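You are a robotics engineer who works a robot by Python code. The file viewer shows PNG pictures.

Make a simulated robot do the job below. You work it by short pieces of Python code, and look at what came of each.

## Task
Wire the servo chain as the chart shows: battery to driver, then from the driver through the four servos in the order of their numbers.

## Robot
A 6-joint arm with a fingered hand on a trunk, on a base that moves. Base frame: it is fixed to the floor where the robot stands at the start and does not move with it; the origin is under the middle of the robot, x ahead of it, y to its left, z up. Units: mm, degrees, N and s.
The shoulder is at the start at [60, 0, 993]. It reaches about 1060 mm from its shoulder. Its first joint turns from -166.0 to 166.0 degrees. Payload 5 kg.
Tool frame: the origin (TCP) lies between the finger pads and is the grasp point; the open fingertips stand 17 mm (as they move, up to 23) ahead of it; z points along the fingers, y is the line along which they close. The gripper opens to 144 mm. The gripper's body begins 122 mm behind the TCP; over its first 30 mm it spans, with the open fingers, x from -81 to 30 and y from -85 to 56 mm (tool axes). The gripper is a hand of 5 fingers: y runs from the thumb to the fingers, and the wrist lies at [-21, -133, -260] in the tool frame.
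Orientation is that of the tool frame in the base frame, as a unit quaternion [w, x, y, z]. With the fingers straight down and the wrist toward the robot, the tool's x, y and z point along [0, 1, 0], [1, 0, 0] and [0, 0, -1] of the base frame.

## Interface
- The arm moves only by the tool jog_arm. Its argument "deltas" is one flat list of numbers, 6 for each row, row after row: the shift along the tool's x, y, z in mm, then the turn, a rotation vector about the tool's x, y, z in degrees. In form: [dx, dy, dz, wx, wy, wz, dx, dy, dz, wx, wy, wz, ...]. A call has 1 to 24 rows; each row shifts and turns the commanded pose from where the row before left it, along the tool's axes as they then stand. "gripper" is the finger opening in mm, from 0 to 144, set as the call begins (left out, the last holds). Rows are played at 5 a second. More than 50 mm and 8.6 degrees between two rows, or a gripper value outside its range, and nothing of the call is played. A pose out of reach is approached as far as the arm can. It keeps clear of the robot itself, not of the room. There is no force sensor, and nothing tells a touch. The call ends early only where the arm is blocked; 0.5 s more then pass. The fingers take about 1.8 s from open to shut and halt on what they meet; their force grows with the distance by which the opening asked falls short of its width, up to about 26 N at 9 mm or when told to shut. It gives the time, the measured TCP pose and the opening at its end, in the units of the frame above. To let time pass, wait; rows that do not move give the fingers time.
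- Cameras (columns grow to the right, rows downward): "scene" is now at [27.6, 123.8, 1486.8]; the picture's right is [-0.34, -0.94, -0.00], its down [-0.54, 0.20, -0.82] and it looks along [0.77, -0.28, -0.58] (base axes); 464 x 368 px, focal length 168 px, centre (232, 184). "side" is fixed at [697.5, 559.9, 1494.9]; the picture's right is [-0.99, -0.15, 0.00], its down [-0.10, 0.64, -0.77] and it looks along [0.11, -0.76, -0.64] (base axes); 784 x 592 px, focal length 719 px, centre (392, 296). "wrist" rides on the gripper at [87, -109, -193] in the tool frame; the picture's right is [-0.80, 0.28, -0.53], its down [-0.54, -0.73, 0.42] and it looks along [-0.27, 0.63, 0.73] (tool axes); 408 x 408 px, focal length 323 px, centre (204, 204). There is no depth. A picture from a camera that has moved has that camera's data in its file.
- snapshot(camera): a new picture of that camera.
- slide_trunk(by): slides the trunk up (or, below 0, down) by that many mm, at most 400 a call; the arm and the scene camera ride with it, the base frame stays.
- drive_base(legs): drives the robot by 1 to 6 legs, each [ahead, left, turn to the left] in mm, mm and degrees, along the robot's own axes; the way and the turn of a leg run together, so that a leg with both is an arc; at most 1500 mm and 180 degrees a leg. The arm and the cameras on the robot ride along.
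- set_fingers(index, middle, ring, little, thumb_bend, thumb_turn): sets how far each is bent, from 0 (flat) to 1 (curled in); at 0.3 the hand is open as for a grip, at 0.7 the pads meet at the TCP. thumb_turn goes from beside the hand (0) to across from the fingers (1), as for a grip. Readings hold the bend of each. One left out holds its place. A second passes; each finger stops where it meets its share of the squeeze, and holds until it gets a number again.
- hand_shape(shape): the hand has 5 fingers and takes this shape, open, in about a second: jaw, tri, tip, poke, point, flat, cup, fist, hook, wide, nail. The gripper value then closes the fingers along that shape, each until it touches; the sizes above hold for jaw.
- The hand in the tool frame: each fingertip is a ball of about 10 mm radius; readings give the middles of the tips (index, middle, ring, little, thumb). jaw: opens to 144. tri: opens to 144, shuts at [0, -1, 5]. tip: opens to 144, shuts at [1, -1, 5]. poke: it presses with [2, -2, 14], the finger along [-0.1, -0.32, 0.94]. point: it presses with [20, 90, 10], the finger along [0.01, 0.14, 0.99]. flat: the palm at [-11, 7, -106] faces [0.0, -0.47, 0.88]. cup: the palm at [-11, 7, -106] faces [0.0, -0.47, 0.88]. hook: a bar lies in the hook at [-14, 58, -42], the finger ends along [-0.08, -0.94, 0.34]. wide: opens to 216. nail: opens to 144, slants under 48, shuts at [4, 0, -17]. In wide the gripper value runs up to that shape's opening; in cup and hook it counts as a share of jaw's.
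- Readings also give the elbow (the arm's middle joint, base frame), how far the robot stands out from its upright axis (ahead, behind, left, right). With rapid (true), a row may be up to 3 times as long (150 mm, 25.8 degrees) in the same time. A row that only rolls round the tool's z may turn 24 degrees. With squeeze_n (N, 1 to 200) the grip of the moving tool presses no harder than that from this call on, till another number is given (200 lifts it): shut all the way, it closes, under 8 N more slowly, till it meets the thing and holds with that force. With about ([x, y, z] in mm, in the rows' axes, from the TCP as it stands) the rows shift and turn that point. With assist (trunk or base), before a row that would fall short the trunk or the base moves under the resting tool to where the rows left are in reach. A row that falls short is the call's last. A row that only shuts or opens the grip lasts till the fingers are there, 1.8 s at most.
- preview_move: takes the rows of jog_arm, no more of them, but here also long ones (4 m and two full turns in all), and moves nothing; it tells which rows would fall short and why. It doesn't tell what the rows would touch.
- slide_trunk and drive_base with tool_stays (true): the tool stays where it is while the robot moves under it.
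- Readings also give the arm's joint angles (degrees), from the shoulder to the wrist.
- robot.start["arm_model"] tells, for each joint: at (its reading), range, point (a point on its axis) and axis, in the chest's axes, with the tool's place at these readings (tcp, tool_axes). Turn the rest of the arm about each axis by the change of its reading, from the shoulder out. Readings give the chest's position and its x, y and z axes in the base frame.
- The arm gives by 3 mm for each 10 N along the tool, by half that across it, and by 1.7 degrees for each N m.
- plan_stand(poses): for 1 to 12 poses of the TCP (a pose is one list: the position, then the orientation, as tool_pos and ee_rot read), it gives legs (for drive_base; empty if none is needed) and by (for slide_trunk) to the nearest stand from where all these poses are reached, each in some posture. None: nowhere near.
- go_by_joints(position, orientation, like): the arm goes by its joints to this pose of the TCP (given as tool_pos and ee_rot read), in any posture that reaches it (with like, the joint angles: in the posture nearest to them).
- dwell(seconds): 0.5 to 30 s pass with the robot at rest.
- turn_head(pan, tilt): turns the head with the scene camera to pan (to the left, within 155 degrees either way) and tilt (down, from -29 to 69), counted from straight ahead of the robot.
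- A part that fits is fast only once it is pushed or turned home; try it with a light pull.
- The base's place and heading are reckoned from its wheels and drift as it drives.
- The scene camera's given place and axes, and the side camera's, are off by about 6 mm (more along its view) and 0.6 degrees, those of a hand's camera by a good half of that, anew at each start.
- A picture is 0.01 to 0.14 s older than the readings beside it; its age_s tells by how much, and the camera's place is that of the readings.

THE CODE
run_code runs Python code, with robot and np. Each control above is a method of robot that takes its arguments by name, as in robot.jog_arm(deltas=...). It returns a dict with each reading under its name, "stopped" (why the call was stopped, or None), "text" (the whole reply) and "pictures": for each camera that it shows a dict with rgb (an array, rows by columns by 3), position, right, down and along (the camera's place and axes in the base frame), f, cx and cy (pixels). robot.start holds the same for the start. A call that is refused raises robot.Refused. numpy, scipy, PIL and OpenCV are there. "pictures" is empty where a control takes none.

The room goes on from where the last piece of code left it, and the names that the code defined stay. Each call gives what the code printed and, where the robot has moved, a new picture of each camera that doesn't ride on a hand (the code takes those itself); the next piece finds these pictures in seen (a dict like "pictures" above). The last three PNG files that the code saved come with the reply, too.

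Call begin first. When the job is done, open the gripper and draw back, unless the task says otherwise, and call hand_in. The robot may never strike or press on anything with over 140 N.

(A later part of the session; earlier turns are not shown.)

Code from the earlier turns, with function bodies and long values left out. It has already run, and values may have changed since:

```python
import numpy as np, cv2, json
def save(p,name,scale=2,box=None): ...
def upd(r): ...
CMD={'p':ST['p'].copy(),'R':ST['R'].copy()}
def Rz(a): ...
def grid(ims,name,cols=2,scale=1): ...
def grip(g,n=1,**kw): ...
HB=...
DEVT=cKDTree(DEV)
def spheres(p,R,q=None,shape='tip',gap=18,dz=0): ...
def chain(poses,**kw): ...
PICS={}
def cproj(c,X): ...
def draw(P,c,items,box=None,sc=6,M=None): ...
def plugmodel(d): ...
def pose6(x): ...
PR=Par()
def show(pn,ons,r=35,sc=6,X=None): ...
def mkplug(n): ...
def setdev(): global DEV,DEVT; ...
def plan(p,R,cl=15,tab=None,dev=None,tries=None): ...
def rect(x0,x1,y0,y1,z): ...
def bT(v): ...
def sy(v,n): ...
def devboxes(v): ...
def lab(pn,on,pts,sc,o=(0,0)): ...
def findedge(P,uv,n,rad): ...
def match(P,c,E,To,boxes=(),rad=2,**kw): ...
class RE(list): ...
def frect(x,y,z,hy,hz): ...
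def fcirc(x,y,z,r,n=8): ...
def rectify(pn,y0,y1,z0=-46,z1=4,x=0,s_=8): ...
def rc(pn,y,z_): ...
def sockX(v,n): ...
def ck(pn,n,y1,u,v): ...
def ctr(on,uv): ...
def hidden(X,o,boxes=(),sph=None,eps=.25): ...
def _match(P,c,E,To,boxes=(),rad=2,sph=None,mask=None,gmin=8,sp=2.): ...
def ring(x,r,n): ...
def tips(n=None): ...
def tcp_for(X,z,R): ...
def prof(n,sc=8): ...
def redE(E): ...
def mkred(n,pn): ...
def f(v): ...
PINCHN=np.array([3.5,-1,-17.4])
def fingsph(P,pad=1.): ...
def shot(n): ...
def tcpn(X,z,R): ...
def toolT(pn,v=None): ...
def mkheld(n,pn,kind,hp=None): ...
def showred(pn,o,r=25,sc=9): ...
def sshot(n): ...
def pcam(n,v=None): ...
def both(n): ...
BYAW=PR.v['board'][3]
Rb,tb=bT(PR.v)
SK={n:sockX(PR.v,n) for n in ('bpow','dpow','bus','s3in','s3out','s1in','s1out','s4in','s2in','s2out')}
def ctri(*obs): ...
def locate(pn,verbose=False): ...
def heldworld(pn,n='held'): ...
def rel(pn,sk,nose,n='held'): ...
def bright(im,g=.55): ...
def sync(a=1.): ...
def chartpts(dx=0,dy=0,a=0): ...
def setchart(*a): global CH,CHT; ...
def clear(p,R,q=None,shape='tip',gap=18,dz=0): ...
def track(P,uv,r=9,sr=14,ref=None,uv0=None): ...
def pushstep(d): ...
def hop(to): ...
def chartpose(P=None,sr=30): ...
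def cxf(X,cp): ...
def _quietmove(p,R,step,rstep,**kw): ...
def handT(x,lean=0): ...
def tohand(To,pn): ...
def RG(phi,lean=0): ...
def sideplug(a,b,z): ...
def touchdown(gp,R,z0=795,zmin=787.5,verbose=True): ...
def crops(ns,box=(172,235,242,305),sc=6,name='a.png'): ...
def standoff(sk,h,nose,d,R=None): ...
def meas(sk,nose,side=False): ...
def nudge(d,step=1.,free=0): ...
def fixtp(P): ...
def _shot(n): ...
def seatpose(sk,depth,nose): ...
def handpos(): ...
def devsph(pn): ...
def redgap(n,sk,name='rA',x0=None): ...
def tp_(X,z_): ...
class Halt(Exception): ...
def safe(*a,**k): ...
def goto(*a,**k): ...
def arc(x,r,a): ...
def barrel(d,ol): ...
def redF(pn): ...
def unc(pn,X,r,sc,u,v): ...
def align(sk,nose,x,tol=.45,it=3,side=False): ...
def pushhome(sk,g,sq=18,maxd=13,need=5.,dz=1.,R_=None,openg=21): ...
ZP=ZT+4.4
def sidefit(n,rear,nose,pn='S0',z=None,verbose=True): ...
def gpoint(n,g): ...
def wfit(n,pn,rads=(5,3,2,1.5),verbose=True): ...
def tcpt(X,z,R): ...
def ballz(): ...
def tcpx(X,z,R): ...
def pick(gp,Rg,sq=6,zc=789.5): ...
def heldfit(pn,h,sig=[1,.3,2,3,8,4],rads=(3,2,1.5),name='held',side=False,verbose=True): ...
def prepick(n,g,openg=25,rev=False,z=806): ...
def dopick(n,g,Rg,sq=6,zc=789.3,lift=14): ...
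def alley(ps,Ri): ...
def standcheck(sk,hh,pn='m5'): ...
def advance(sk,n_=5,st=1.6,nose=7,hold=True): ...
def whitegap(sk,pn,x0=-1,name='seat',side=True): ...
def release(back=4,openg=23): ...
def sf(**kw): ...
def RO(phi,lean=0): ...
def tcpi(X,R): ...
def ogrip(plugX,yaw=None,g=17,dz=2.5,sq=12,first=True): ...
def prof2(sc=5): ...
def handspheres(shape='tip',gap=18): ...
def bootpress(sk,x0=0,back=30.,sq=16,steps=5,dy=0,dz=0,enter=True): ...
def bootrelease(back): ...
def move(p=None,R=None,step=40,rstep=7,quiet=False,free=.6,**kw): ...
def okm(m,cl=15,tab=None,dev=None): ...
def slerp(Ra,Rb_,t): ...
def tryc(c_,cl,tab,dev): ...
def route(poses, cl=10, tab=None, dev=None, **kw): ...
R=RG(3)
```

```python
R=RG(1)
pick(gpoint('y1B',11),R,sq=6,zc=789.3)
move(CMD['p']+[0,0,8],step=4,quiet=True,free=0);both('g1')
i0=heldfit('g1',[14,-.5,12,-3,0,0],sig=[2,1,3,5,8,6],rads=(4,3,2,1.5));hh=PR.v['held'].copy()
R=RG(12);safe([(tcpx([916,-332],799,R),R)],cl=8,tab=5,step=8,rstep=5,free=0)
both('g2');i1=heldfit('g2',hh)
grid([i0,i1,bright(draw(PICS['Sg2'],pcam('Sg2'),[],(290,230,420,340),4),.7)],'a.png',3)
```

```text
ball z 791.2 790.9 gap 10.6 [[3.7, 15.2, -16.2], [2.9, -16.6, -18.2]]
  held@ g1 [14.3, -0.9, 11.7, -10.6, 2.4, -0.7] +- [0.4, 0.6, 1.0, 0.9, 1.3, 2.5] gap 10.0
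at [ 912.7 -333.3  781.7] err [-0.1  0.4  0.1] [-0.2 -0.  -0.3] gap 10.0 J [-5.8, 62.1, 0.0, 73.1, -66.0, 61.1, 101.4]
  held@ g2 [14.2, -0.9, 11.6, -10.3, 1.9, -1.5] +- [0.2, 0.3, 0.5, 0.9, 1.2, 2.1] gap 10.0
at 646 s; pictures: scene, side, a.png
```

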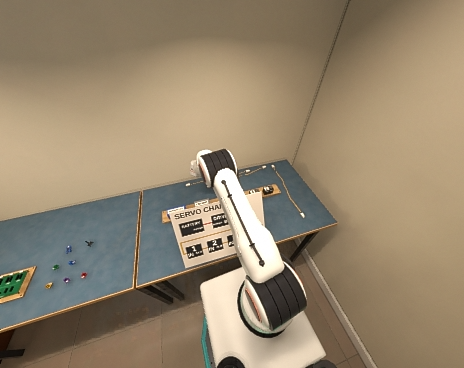

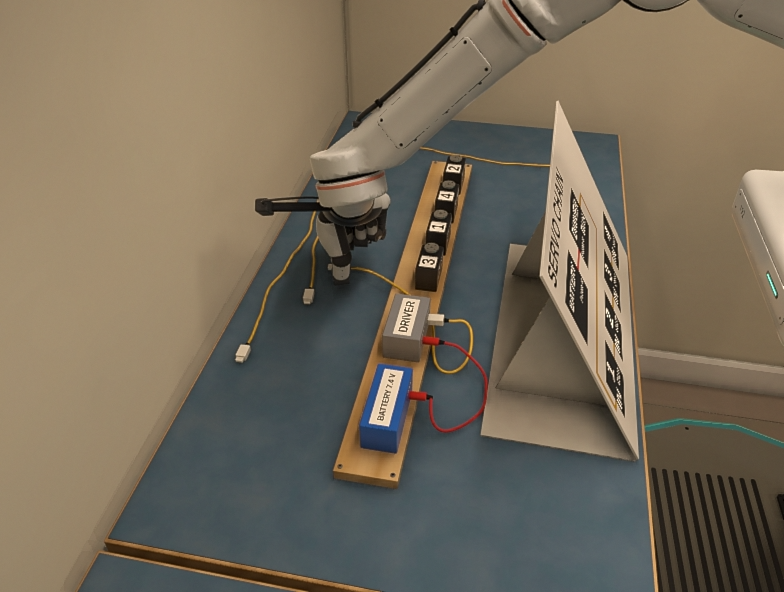

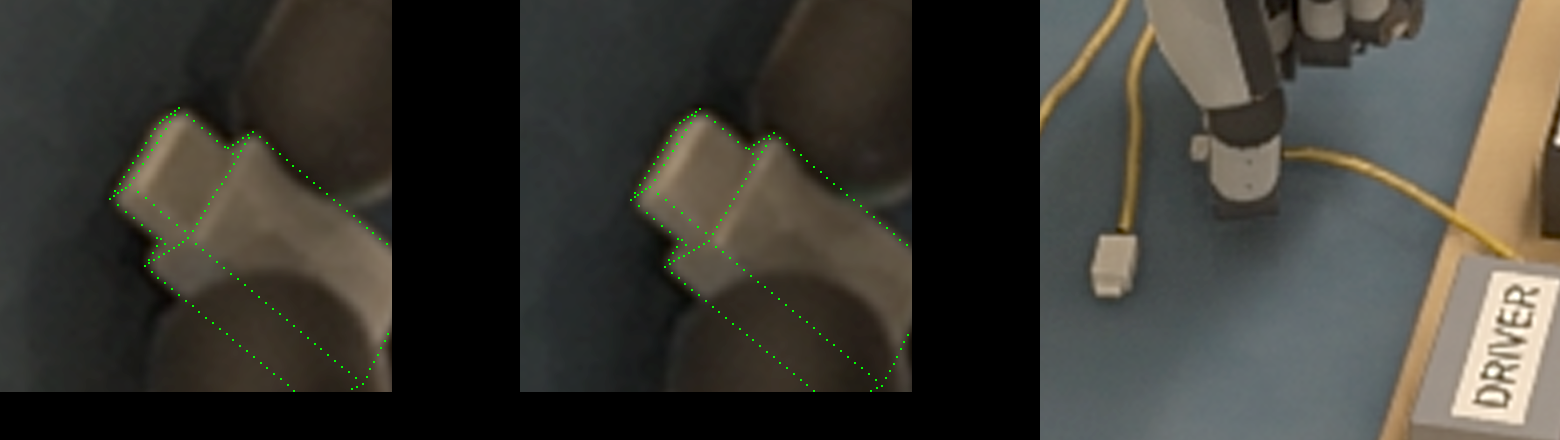

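```python
def laydown(n,openg=25,up=16):
    move(CMD['p']+[0,0,790.5-ballz()],step=3,quiet=True,free=0)
    shot('g3');Rw,tw=heldworld('g3')
    grip(openg,n=2);move(CMD['p']+[0,0,up],step=6,quiet=True)
    both('g4');ph=np.degrees(np.arctan2(Rw[1,0],Rw[0,0]))
    PR.add(n,[tw[0],tw[1],ZP,ph,0,0],[6,6,.01,15,.01,.01]);mkplug(n);wfit(n,'g4')
    return bright(show('g4',[n],45,5),.7)
i0=laydown('y1B')
R=RG(PR.v['y1B'][3]);print(clear(tcpx(gpoint('y1B',29),790,R),R,None,'nail',20))
grid([i0,bright(show('Sg4',['y1B'],60,4),.8)],'a.png',2)
```

```text
y1B @ g4 [ 926.4 -331.8  784.4    2.5    0.    -0. ]
{'chart': 179, 'dev': 22, 'table': 0, 'wall': 46, 'rwall': 499}
at 649 s; pictures: scene, side, a.png
```

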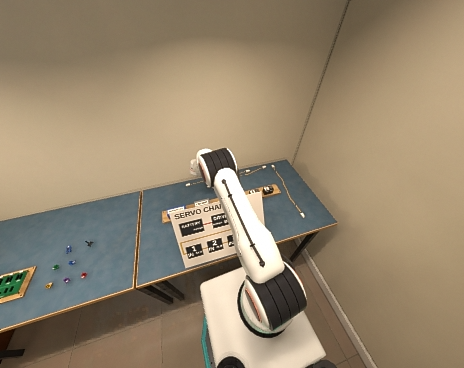

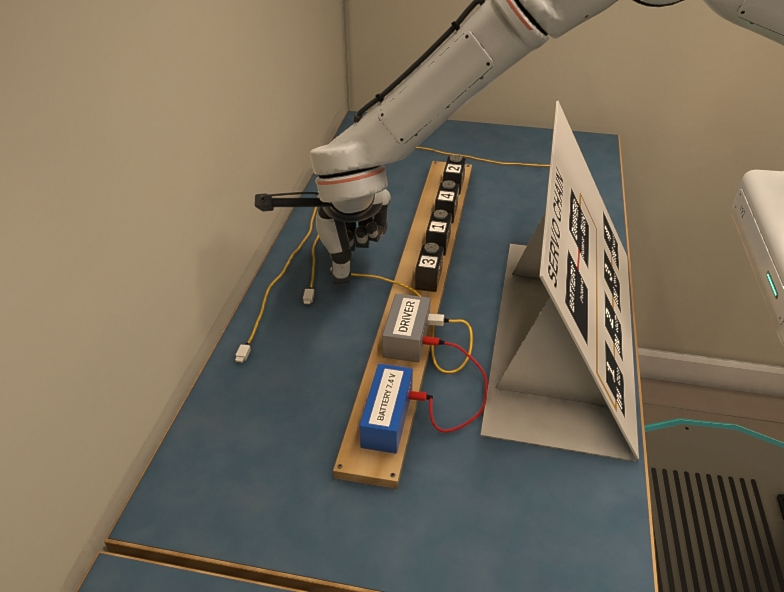

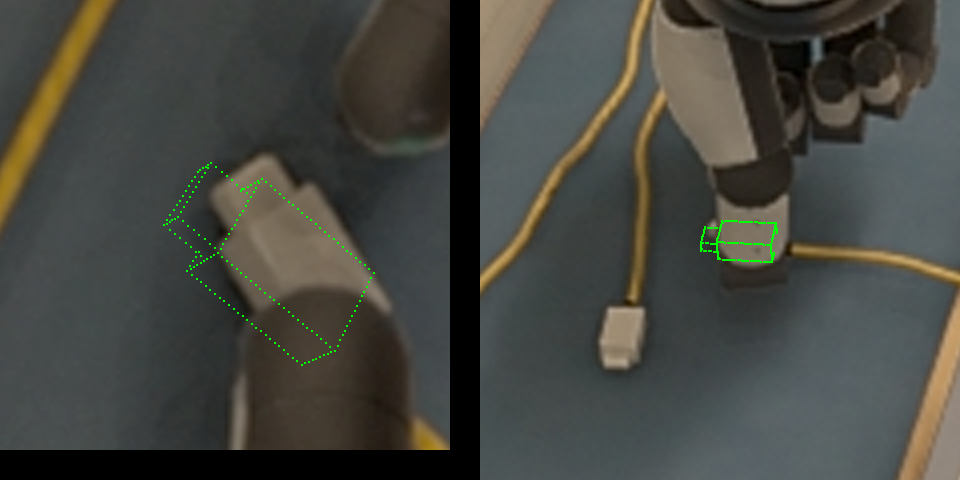

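```python
def silh(c,To,shape):
    m=np.zeros(shape,np.uint8)
    for lo,hi in plugmodel(PR.v['plugd'])[1][:2]:
        X=np.array([[x,y,z_] for x in (lo[0],hi[0]) for y in (lo[1],hi[1]) for z_ in (lo[2],hi[2])])@To[0].T+To[1]
        cv2.fillConvexPoly(m,cv2.convexHull(np.round((cproj(c,X)-.5)*16).astype(np.int32)),1,shift=4)
    return m
def plugmask(pn):
    P=PICS[pn];im=cv2.GaussianBlur(P['rgb'].astype(np.float32),(0,0),.7);r,g,b=im[...,0],im[...,1],im[...,2]
    w=np.where((r-b>4)&(r>58)&((g-b)<.3*g),1.,-1.)
    c=pcam(pn);fm=np.zeros(w.shape,np.uint8)
    for s in P['sph']:
        d=(s[:3]-c[0])@c[1][:,2]
        if d>20: u=cproj(c,s[None,:3])[0];cv2.circle(fm,(int(u[0]),int(u[1])),int(P['f']*s[3]/d),1,-1)
    if 'mask' in P: fm|=(P['mask']>0).astype(np.uint8)
    w[fm>0]=0;return w
def gfit(n,pn,rng=10,ar=35,verbose=True):
    w=plugmask(pn);c=pcam(pn);v0=PR.v[n].copy();best=None
    def sc(v): return (silh(c,pose6(v),w.shape)*w).sum()
    c0=v0[:3]+Rz(v0[3])@[-8,0,0]
    def mk(dx,dy,a): v=v0.copy();v[3]=a;v[:3]=c0+[dx,dy,0]+Rz(a)@[8,0,0];return v
    L=[(sc(mk(dx,dy,a)),dx,dy,a) for dx in np.arange(-rng,rng+1,3.) for dy in np.arange(-rng,rng+1,3.) for a in v0[3]+np.arange(-ar,ar+1,10.)]
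    s,dx,dy,a=max(L)
    s,dx,dy,a=max((sc(mk(dx+i,dy+j,a+k)),dx+i,dy+j,a+k) for i in (-2,-1,0,1,2) for j in (-2,-1,0,1,2) for k in (-8,-4,0,4,8))
    PR.v[n][:]=mk(dx,dy,a)
    if verbose: print('  search',np.round(PR.v[n],1),s)
    wfit(n,pn,(3,2,1.5),verbose)
gfit('y1B','g4');i0=bright(show('g4',['y1B'],45,5),.7)
R=RG(PR.v['y1B'][3]+5);print(clear(tcpx(gpoint('y1B',29),790,R),R,None,'nail',20))
safe([(tcpx(gpoint('y1B',29),806,R),R)],cl=6,step=10,rstep=4)
both('w1');gfit('y1B','w1')
grid([i0,bright(show('w1',['y1B'],45,5),.7)],'a.png',2)
```

```text
search [ 921.9 -337.9  784.4  -20.5    0.    -0. ] 502.0
  y1B @ g4 [ 922.2 -337.7  784.4  -19.1    0.    -0. ]
{'chart': 171, 'dev': 11, 'table': 0, 'wall': 16, 'rwall': 504}
at [ 890.4 -328.6  789.2] err [-0.8 -0.3  0.6] [-0.1  0.   0.2] gap 25.6 J [-6.6, 67.4, 0.0, 61.2, -61.0, 83.5, 104.9]
  search [ 922.3 -336.6  784.4  -18.1    0.    -0. ] 844.0
  y1B @ w1 [ 922.1 -336.5  784.4  -19.4    0.    -0. ]
at 651 s; pictures: scene, side, a.png
```

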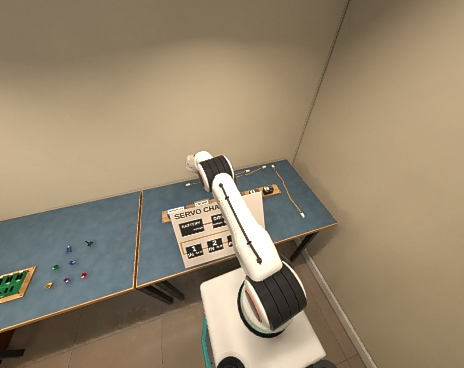

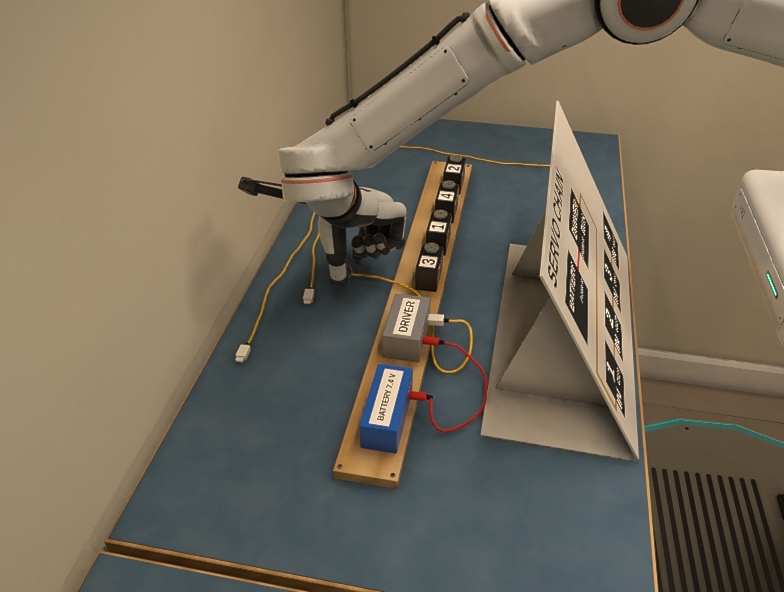

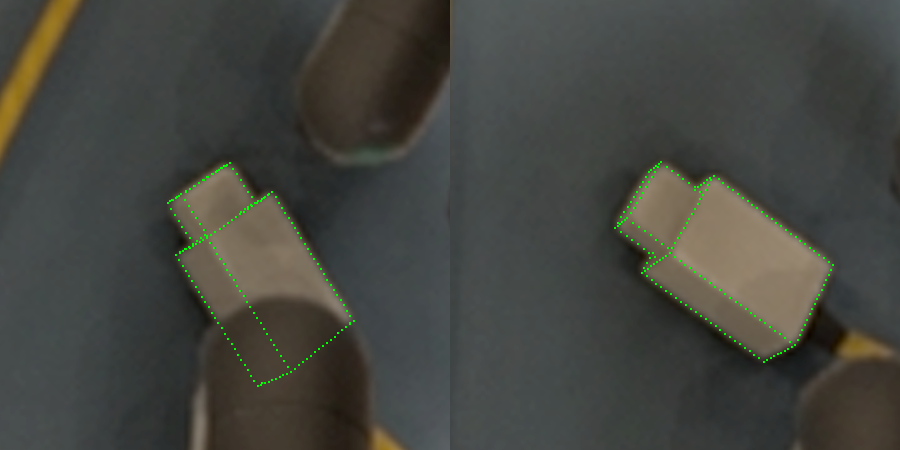

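```python
R=RG(-16);print(clear(tcpx(gpoint('y1B',29),790,R),R,None,'nail',20))
grip(19,n=2)
pick(gpoint('y1B',29),R,sq=6,zc=789.3)
both('g0');wfit('y1B','g0',(3,2,1.5));h0=tohand(pose6(PR.v['y1B']),'g0');print('in hand',h0);i0=bright(show('g0',['y1B'],35,7),.7)
move(CMD['p']+[0,0,10],step=3,quiet=True,free=0);both('g1');i1=heldfit('g1',h0,sig=[2,2,3,8,15,15],rads=(5,3,2,1.5))
grid([i0,i1],'a.png',2)
```

```text
{'chart': 171, 'dev': 10, 'table': 0, 'wall': 13, 'rwall': 506}
ball z 791.0 790.6 gap 1.9 [[5.7, 9.9, -16.9], [3.0, -9.5, -18.1]]
  y1B @ g0 [ 924.4 -335.6  784.4  -15.     0.    -0. ]
in hand [34.3 -0.2 11.6  1.1 -0.2  0.2]
  held@ g1 [35.2, -0.3, 7.9, -1.9, 9.0, -2.2] +- [0.4, 0.6, 1.0, 2.1, 3.6, 1.0] gap 0.5
at 658 s; pictures: scene, side, a.png
```

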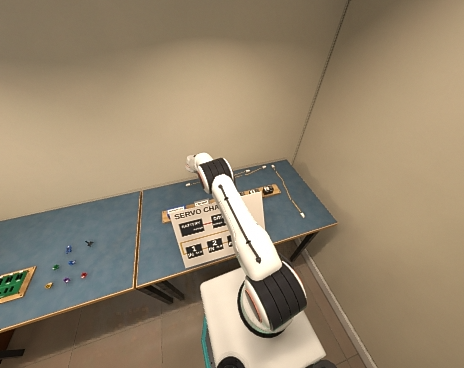

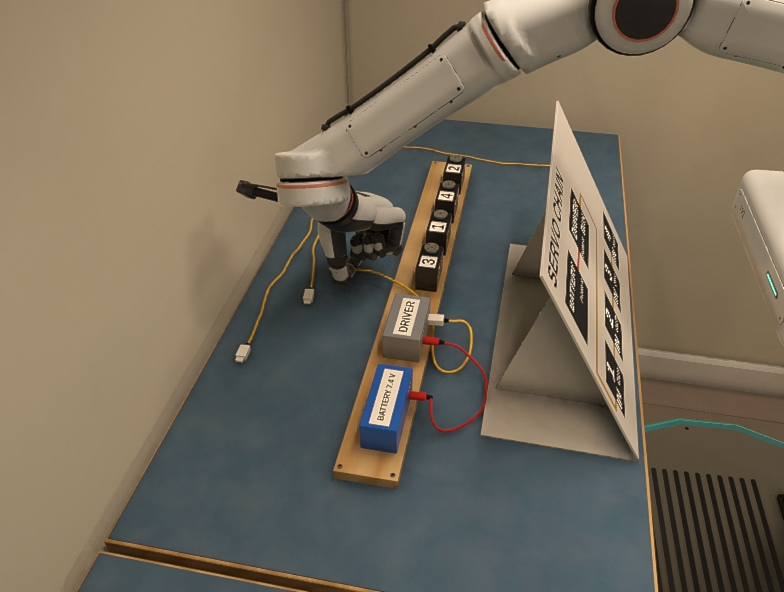

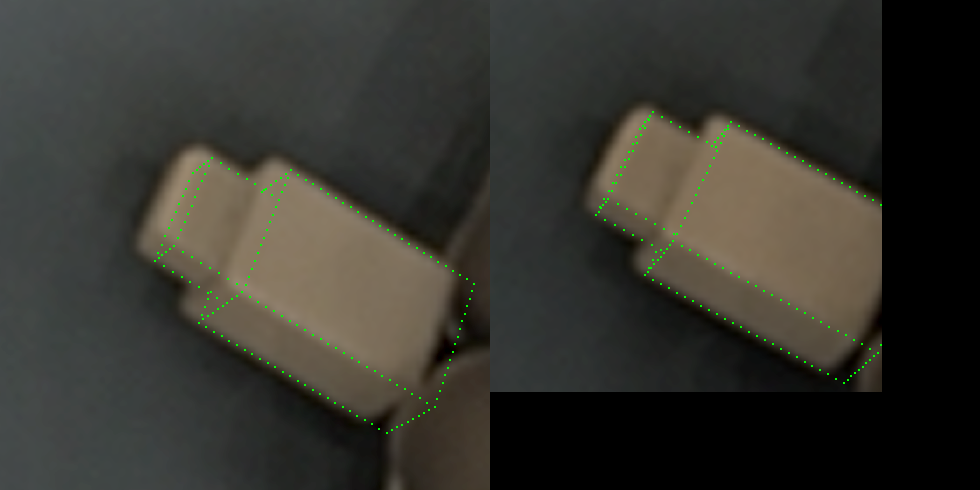

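```python
i1=heldfit('g1',[38,-.3,7.9,-2,9,-2],sig=[3,2,3,8,15,15],rads=(5,3,2,1.5));h1=PR.v['held'].copy()
move(CMD['p']+[0,0,20],step=3,quiet=True,free=0);both('g2');i2=heldfit('g2',h1,sig=[3,2,5,8,20,15],rads=(6,4,3,2,1.5))
grid([bright(show('g1',['held@g1'],45,5),.7),bright(show('g2',['held@g2'],45,5),.7),bright(draw(PICS['Sg2'],pcam('Sg2'),[],(300,230,380,300),6),.7)],'a.png',3)
```

```text
held@ g1 [36.6, -1.0, 6.5, -2.4, 9.6, -2.2] +- [0.2, 0.4, 0.7, 0.9, 1.4, 0.9] gap 0.5
  held@ g2 [36.3, -1.6, 5.4, -2.0, 9.2, -1.9] +- [0.3, 0.5, 0.8, 0.9, 1.6, 2.0] gap 0.5
at 660 s; pictures: scene, side, a.png
```

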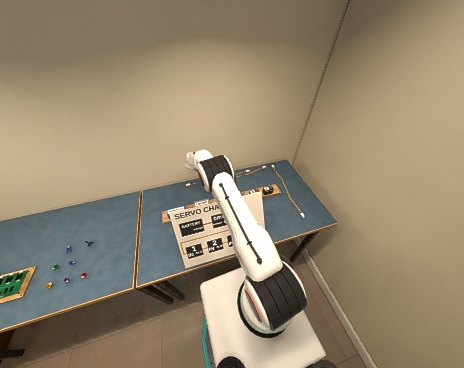

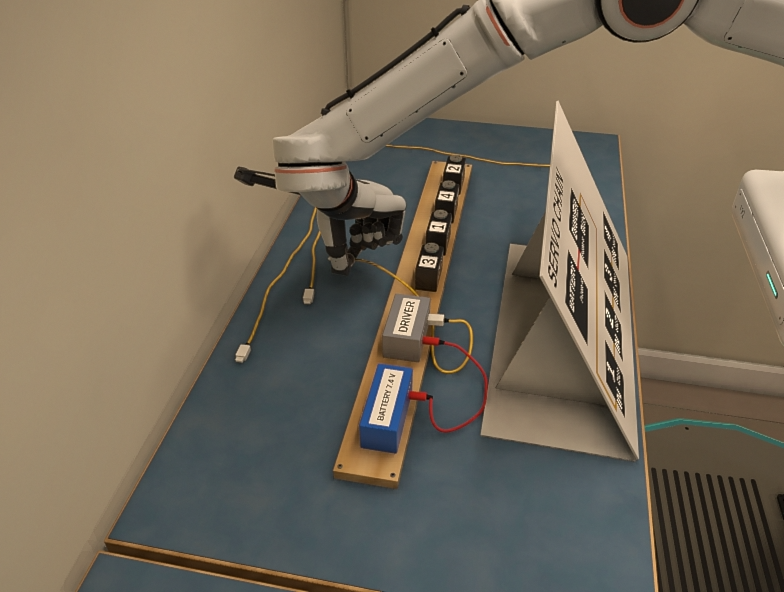

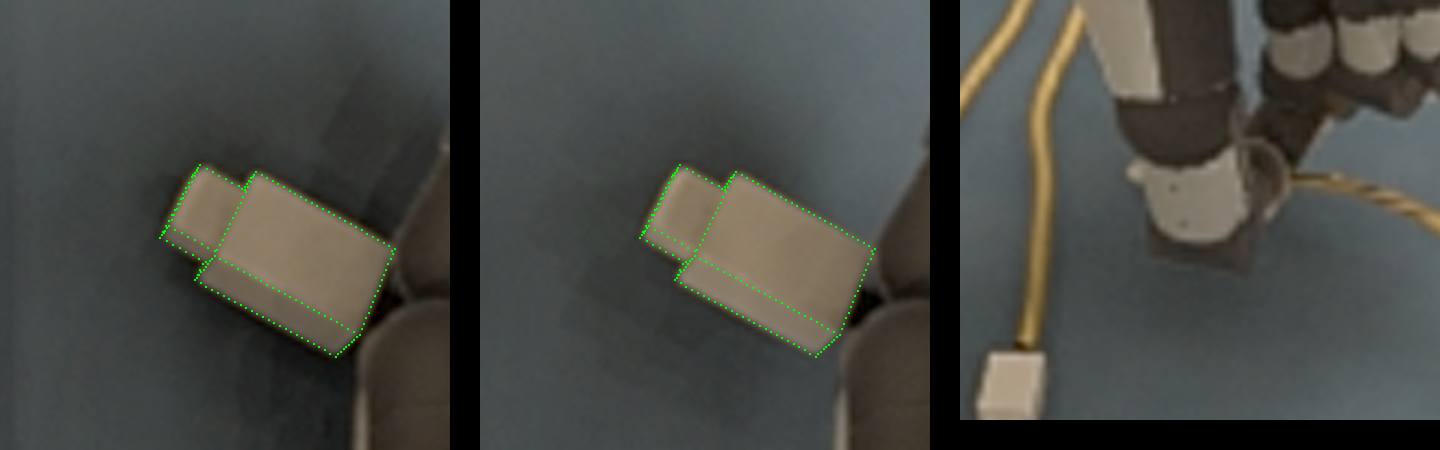

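```python
print(PR.v['sbody'],PR.v['dbody'])
for sk in ('s3in','s1in','s2in'):
  for yaw in (0,-8):
    o=[]
    for ln in (3,0,-3,-6,-9):
        R=RG(BYAW+yaw,ln);p=SK[sk]+Rb@[-34.3-14,0,6.6]-R@PINCHN
        o.append((ln,clear(p,R,None,'nail',1)['chart']))
    print(sk,yaw,o)
for y in (-250,-275,-300):
  for ph in (-10,0,10):
    R=RG(ph,10);p=tcpx([890,y],790,R);c=clear(p,R,None,'nail',19);print(y,ph,c['dev'],c['wall'])
```

```text
[33. 29. 41.] [48. 45.  0.]
s3in 0 [(3, 21), (0, 8), (-3, -4), (-6, -16), (-9, -28)]
s3in -8 [(3, 28), (0, 26), (-3, 14), (-6, 1), (-9, -11)]
s1in 0 [(3, 20), (0, 8), (-3, -4), (-6, -17), (-9, -29)]
s1in -8 [(3, 21), (0, 19), (-3, 12), (-6, 1), (-9, -12)]
s2in 0 [(3, 20), (0, 7), (-3, -5), (-6, -17), (-9, -29)]
s2in -8 [(3, 37), (0, 25), (-3, 12), (-6, 0), (-9, -13)]
-250 -10 13 2
-250 0 18 22
-250 10 25 45
-275 -10 14 1
-275 0 20 21
-275 10 27 44
-300 -10 16 -1
-300 0 21 19
-300 10 28 42
at 660 s; pictures: none, as the robot has not moved
```

```python
R=RG(5,0);safe([(tcpx([888,-272],810,R),R)],cl=6,step=10,rstep=4,free=0)
shot('g1');i1=heldfit('g1',PR.v['held'].copy(),sig=[3,2,5,8,20,15],rads=(4,3,2,1.5))
R=RG(5,-3);move(tcpx([888,-272],796,R),R,step=4,quiet=True,free=0)
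i0=laydown('y1B',19);gfit('y1B','g4')
grid([i1,bright(show('g4',['y1B'],45,5),.7)],'a.png',2)
```

```text
at [ 885.8 -273.9  793.7] err [ 1.2 -0.6  1.1] [0.2 0.  0.2] gap 0.0 J [-11.4, 60.1, 0.0, 74.7, -63.1, 68.8, 105.6]
  held@ g1 [35.8, -1.4, 2.9, -1.3, 11.1, -1.2] +- [0.3, 0.5, 0.8, 0.9, 1.5, 1.1] gap 0.0
  y1B @ g4 [ 922.7 -269.   784.4    4.6   -0.    -0. ]
  search [ 922.7 -268.8  784.4    5.6   -0.    -0. ] 886.0
  y1B @ g4 [ 922.7 -269.   784.4    4.6   -0.    -0. ]
at 667 s; pictures: scene, side, a.png
```

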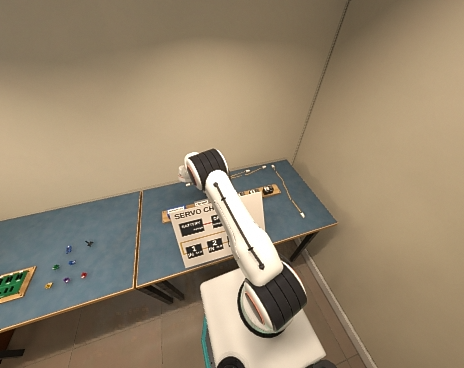

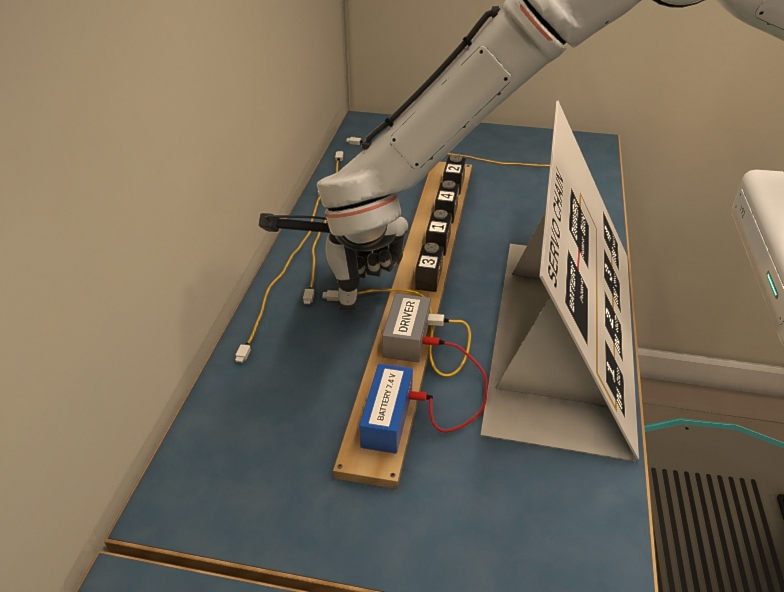

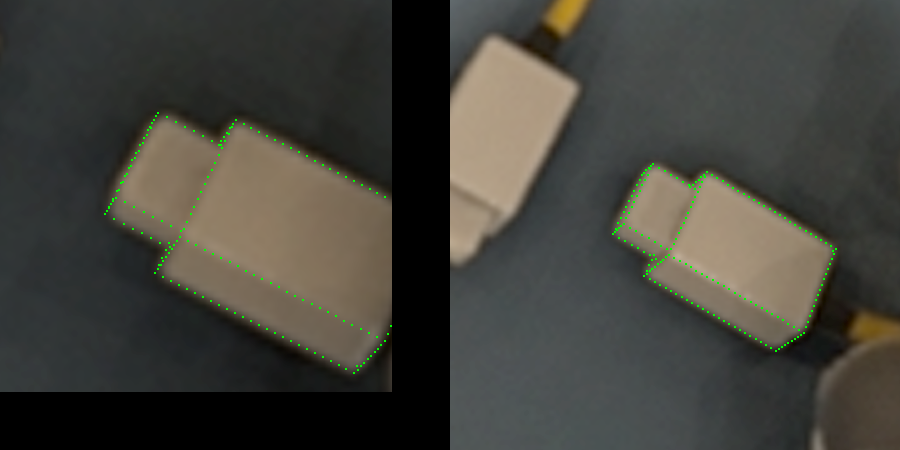

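```python
R=RG(PR.v['y1B'][3]+1,10);gp=gpoint('y1B',30);print(clear(tcpx(gp,790,R),R,None,'nail',19))
safe([(tcpx(gp,804,R),R)],cl=6,step=10,rstep=4);shot('w1');wfit('y1B','w1');gp=gpoint('y1B',30)
pick(gp,R,sq=6,zc=789.3)
both('g0');h0=tohand(pose6(PR.v['y1B']),'g0');print('in hand',h0)
i0=heldfit('g0',h0+[2,0,0,0,0,0],sig=[3,2,2,8,5,5],rads=(5,3,2,1.5));ims=[i0]
for k in range(4):
    move(CMD['p']+[0,0,12 if k<2 else 0]+(0 if k<2 else np.array([-5,(-1)**k*15,0])),step=3,quiet=True,free=0);upd(robot.dwell(seconds=2));shot('g1');ims.append(heldfit('g1',PR.v['held'].copy(),sig=[3,2,5,8,20,15],rads=(5,3,2,1.5)))
print(tips().tolist())
grid(ims,'a.png',3)
```

```text
{'chart': 197, 'dev': 26, 'table': 0, 'wall': 31, 'rwall': 561}
at [ 886.4 -272.8  787.7] err [-0.1  0.2  0.2] [0.1 0.1 0. ] gap 19.3 J [-11.1, 68.2, 0.0, 59.6, -62.4, 84.0, 86.6]
  y1B @ w1 [ 922.1 -270.   784.4    4.3    0.    -0. ]
ball z 792.4 790.9 gap 0.0 [[4.6, 10.2, -16.1], [2.7, -9.6, -17.9]]
in hand [33.8  0.1 15.6 -1.2 -9.7  0.4]
  held@ g0 [37.4, -0.6, 16.0, 0.5, -9.9, -1.4] +- [0.3, 0.5, 0.9, 0.6, 0.8, 0.8] gap 0.0
  held@ g1 [38.0, -0.8, 13.5, -0.8, -6.2, -5.5] +- [0.3, 0.6, 0.9, 0.7, 1.0, 0.8] gap 0.0
  held@ g1 [37.8, -1.2, 12.6, -1.4, -5.4, -5.3] +- [0.3, 0.6, 0.9, 0.7, 1.1, 1.0] gap 0.0
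  held@ g1 [37.8, -1.6, 12.1, -2.0, -4.3, -5.7] +- [0.3, 0.5, 0.9, 0.7, 1.0, 1.0] gap 0.0
  held@ g1 [37.8, -1.5, 12.3, -2.1, -4.3, -5.5] +- [0.3, 0.6, 0.9, 0.7, 1.1, 1.0] gap 0.0
[[4.9, 9.4, -15.4], [2.7, -9.6, -17.9]]
at 687 s; pictures: scene, side, a.png
```

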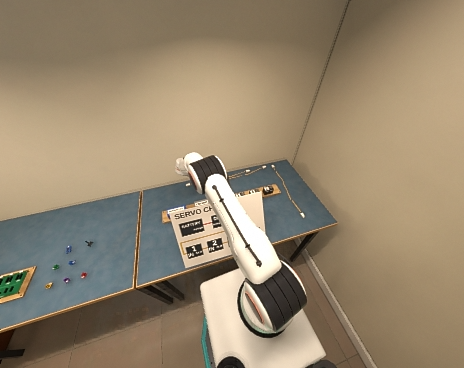

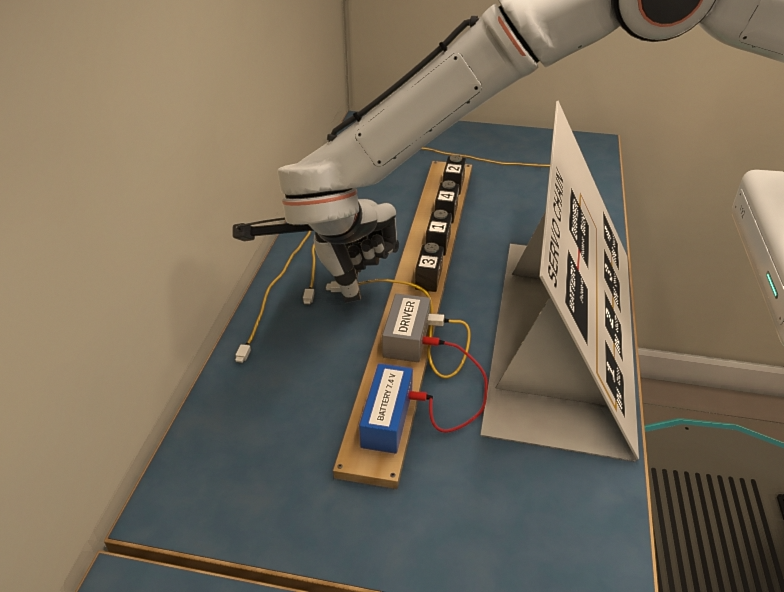

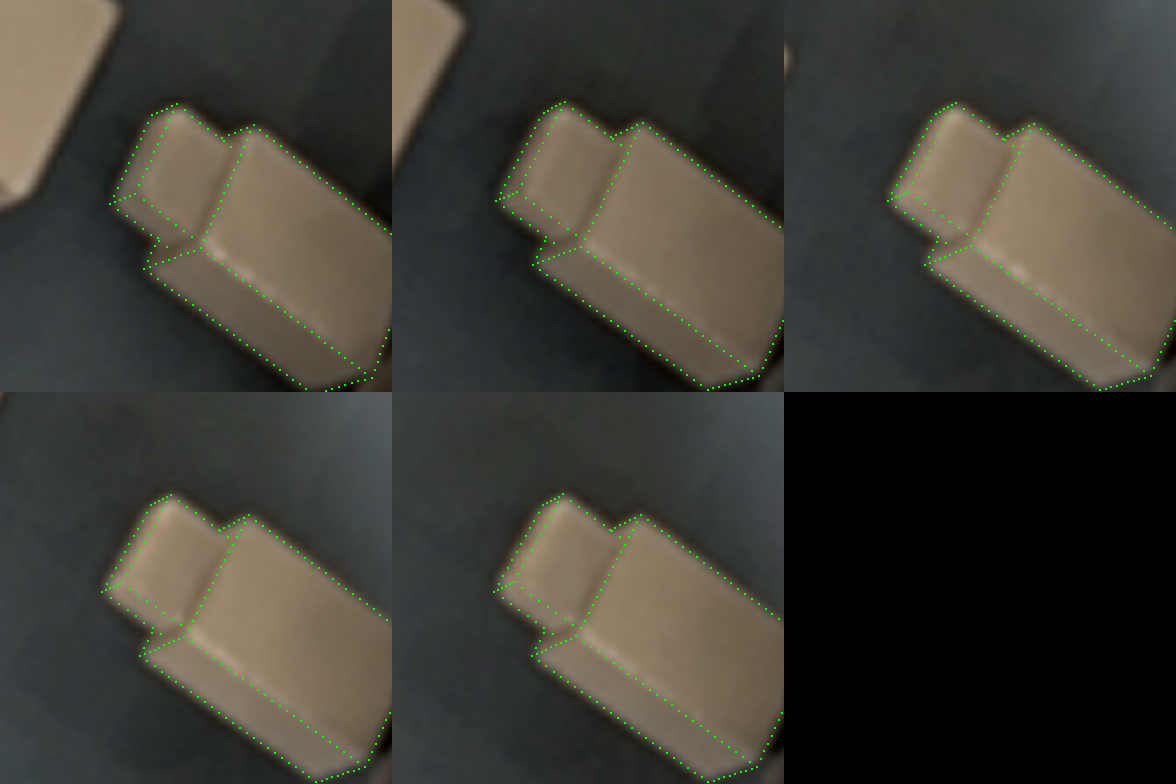

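```python
R=RG(5,6);move(tcpx([886,-274],797,R),R,step=4,quiet=True,free=0)
i0=laydown('y1B',25);gfit('y1B','g4')
Rg=prepick('y1B',15,z=808);print(clear(tcpx(gpoint('y1B',15),790,Rg),Rg,None,'nail',25))
grid([bright(show('g4',['y1B'],45,5),.7),bright(show('w1',['y1B'],45,5),.7)],'a.png',2)
```

```text
y1B @ g4 [ 917.6 -273.7  784.4   -1.1   -0.    -0. ]
  search [ 917.6 -274.2  784.4   -4.1   -0.    -0. ] 852.0
  y1B @ g4 [ 917.6 -273.7  784.4   -1.1   -0.    -0. ]
  y1B @ w1 [ 919.7 -274.5  784.4   -1.3    0.    -0. ]
{'chart': 193, 'dev': 23, 'table': 0, 'wall': 34, 'rwall': 558}
at 693 s; pictures: scene, side, a.png
```

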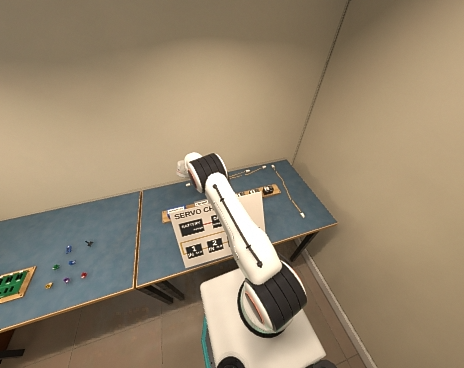

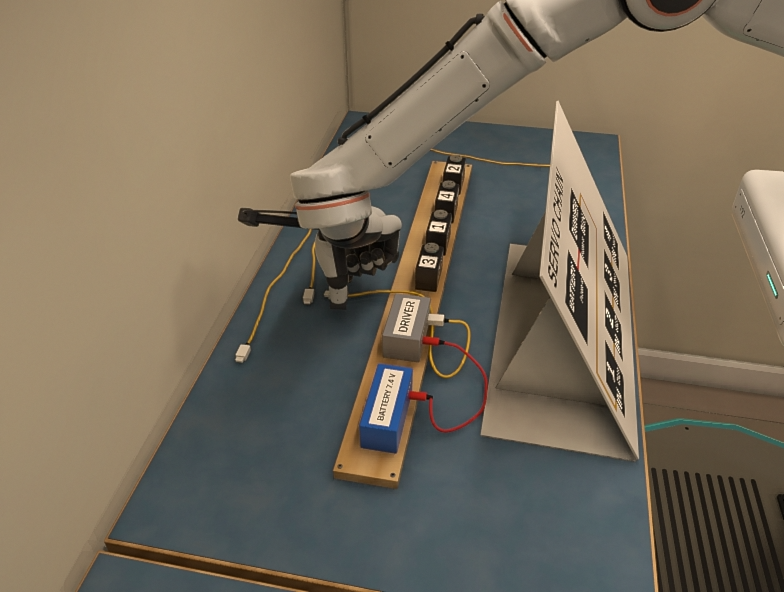

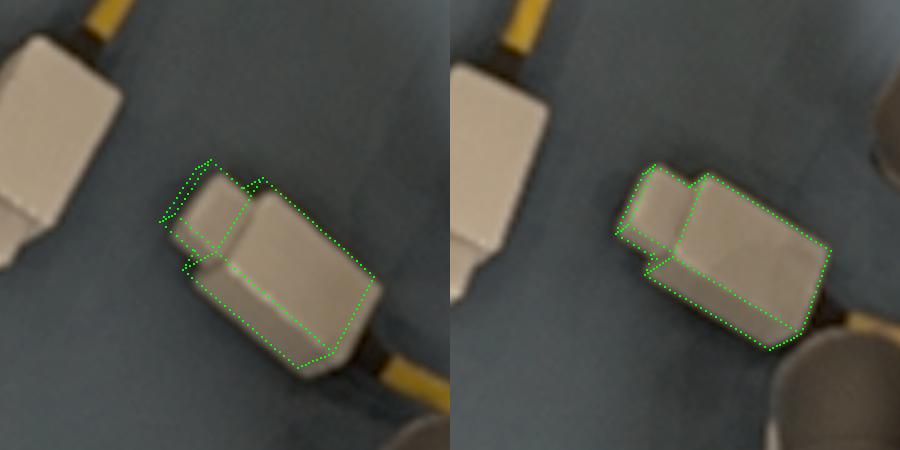

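```python
h0,ims=dopick('y1B',15,Rg)
hh=PR.v['held'].copy();Ri=RG(BYAW-hh[3]);ps=standoff('s1in',hh,7,14,Ri);A=alley(ps,Ri)
path=[(np.array([880,-285,850.]),RG(-3,6)),(np.array([800,-330,895.]),RG(-3,10)),A[0]]
print(chain(path+A[1:]))
safe(path,cl=6,step=14,rstep=4)
both('m1');ims.append(heldfit('m1',hh))
grid(ims,'a.png',3);save(PICS['m1'],'b.png');save(PICS['Sm1'],'c.png',4,(360,180,560,440))
```

```text
ball z 792.7 792.4 gap 10.5 [[4.0, 13.6, -15.4], [3.3, -16.6, -17.9]]
  y1B @ g0 [ 919.  -275.6  784.4   -2.4    0.    -0. ]
in hand [18.  -1.  10.  -1.2 -0.2  0. ]
  held@ g1 [17.9, -0.9, 9.4, -1.3, 2.7, 1.1] +- [0.2, 0.3, 0.5, 1.0, 1.2, 2.2] gap 9.1
[({'chart': 108, 'dev': 32, 'table': 34, 'wall': 30, 'rwall': 546, 'jump': 4, 'err': np.float64(0.0), 'j6': 80}, array([-10. ,  60.2,   0. ,  65.1, -61.8,  87.3,  91.9])), ({'chart': 122, 'dev': 53, 'table': 85, 'wall': 43, 'rwall': 497, 'jump': 5, 'err': np.float64(0.0), 'j6': 83}, array([ -6.8,  45.7,   0. ,  85.3, -61.2,  83.3,  91.9])), ({'chart': 52, 'dev': 55, 'table': 119, 'wall': 109, 'rwall': 427, 'jump': 4, 'err': np.float64(0.0), 'j6': 73}, array([ -0.8,  36.2,   0. , 103. , -62.5,  73.2,  95.6])), ({'chart': 38, 'dev': 28, 'table': 70, 'wall': 178, 'rwall': 426, 'jump': 6, 'err': np.float64(0.0), 'j6': 61}, array([ -1. ,  37.6,   0. , 110.5, -65.5,  60.8, 112.5])), ({'chart': 18, 'dev': 23, 'table': 35, 'wall': 210, 'rwall': 427, 'jump': 8, 'err': np.float64(0.0), 'j6': 52}, array([ -1.2,  40.1,   0. , 114. , -71.9,  52.5, 128.3]))]
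at [ 720.  -395.2  893.7] err [ 0.3 -0.2  0.5] [0.3 0.3 0.2] gap 9.1 J [-0.8, 36.2, 0.0, 102.7, -62.4, 73.4, 95.0]
  held@ m1 [18.7, -1.1, 10.5, -2.6, -0.9, 4.3] +- [0.2, 0.3, 0.5, 1.4, 1.1, 2.0] gap 9.1
at 705 s; pictures: scene, side, a.png, b.png, c.png
```

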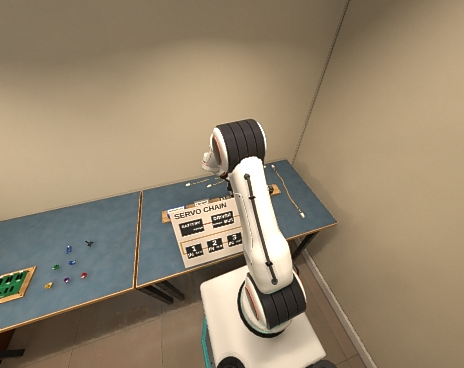

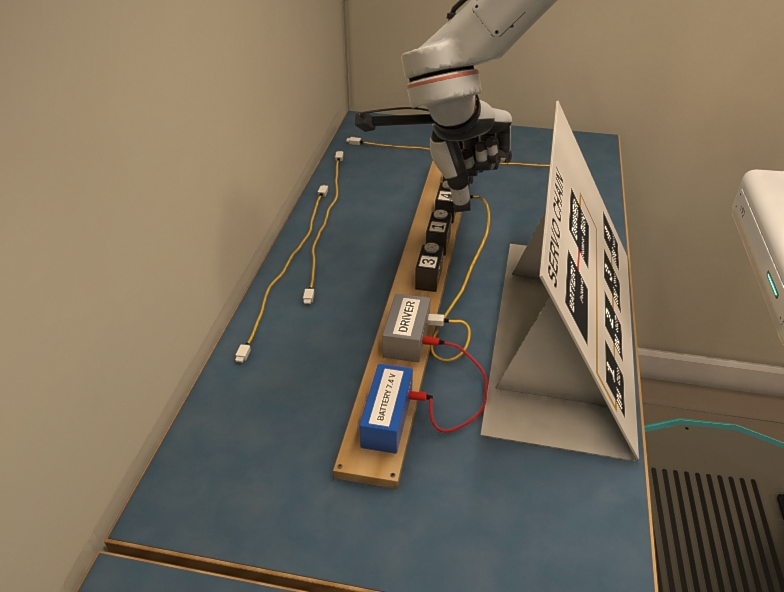

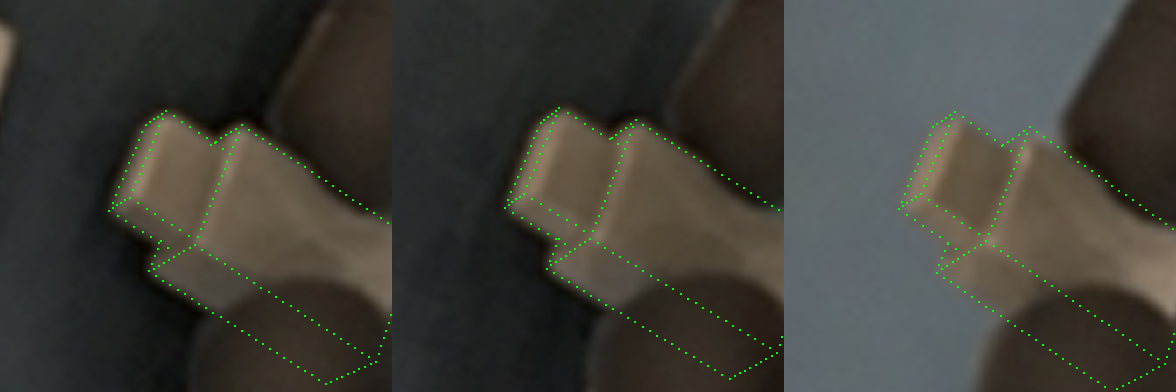

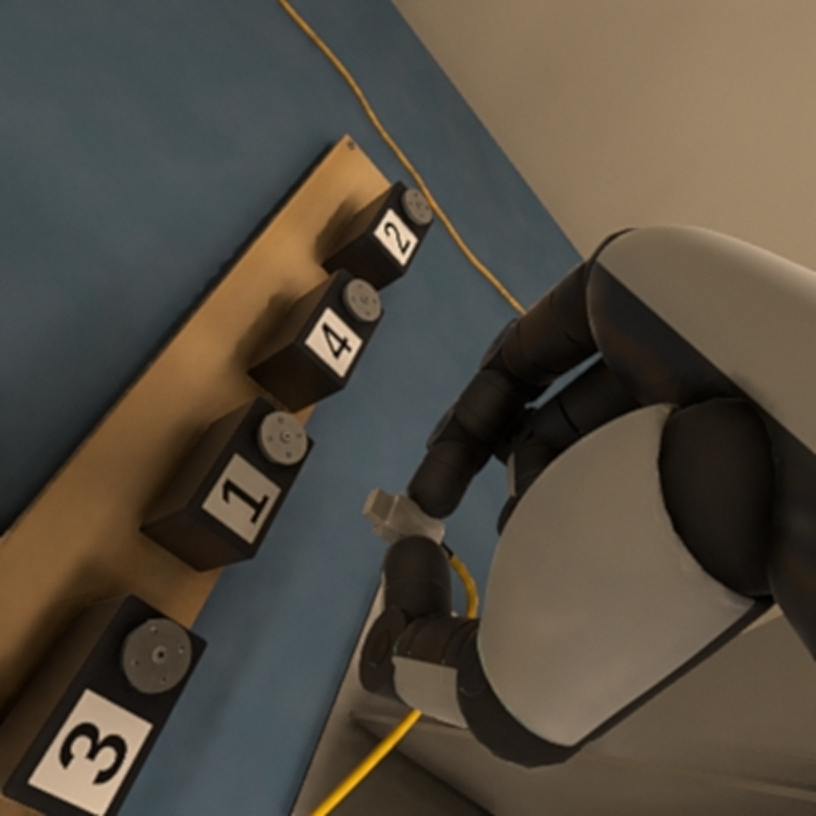

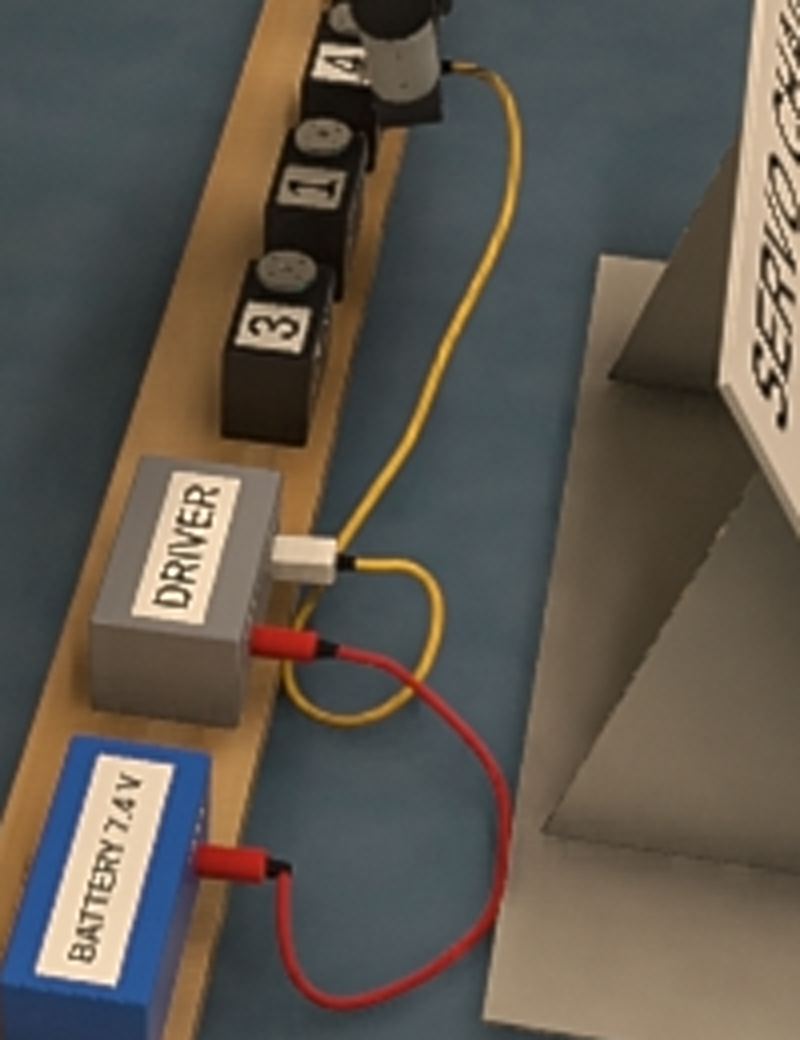

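```python
safe(A[1:],cl=6,step=12,rstep=4)
d,a=standcheck('s1in',PR.v['held'].copy());save(PICS['m5'],'b.png');save(PICS['Sm5'],'c.png',5,(380,190,520,340))
```

```text
at [ 708.7 -395.8  807.5] err [ 1.  -0.8 -0.7] [-0.3 -0.1  0. ] gap 9.1 J [-1.2, 40.1, 0.0, 114.0, -72.3, 52.8, 128.5]
  held@ m5 [18.7, -0.9, 10.2, -3.4, -1.2, 7.4] +- [0.3, 0.4, 0.6, 1.1, 1.4, 1.6] gap 9.1
m5 tip rel socket (in,left,up) [-13.4, -0.19, 1.05] yaw,pitch,roll [-2.1, -1.2, 7.4]
[[4.8, 13.4, -16.7], [3.3, -16.6, -17.9]]
at 708 s; pictures: scene, side, a.png, b.png, c.png
```

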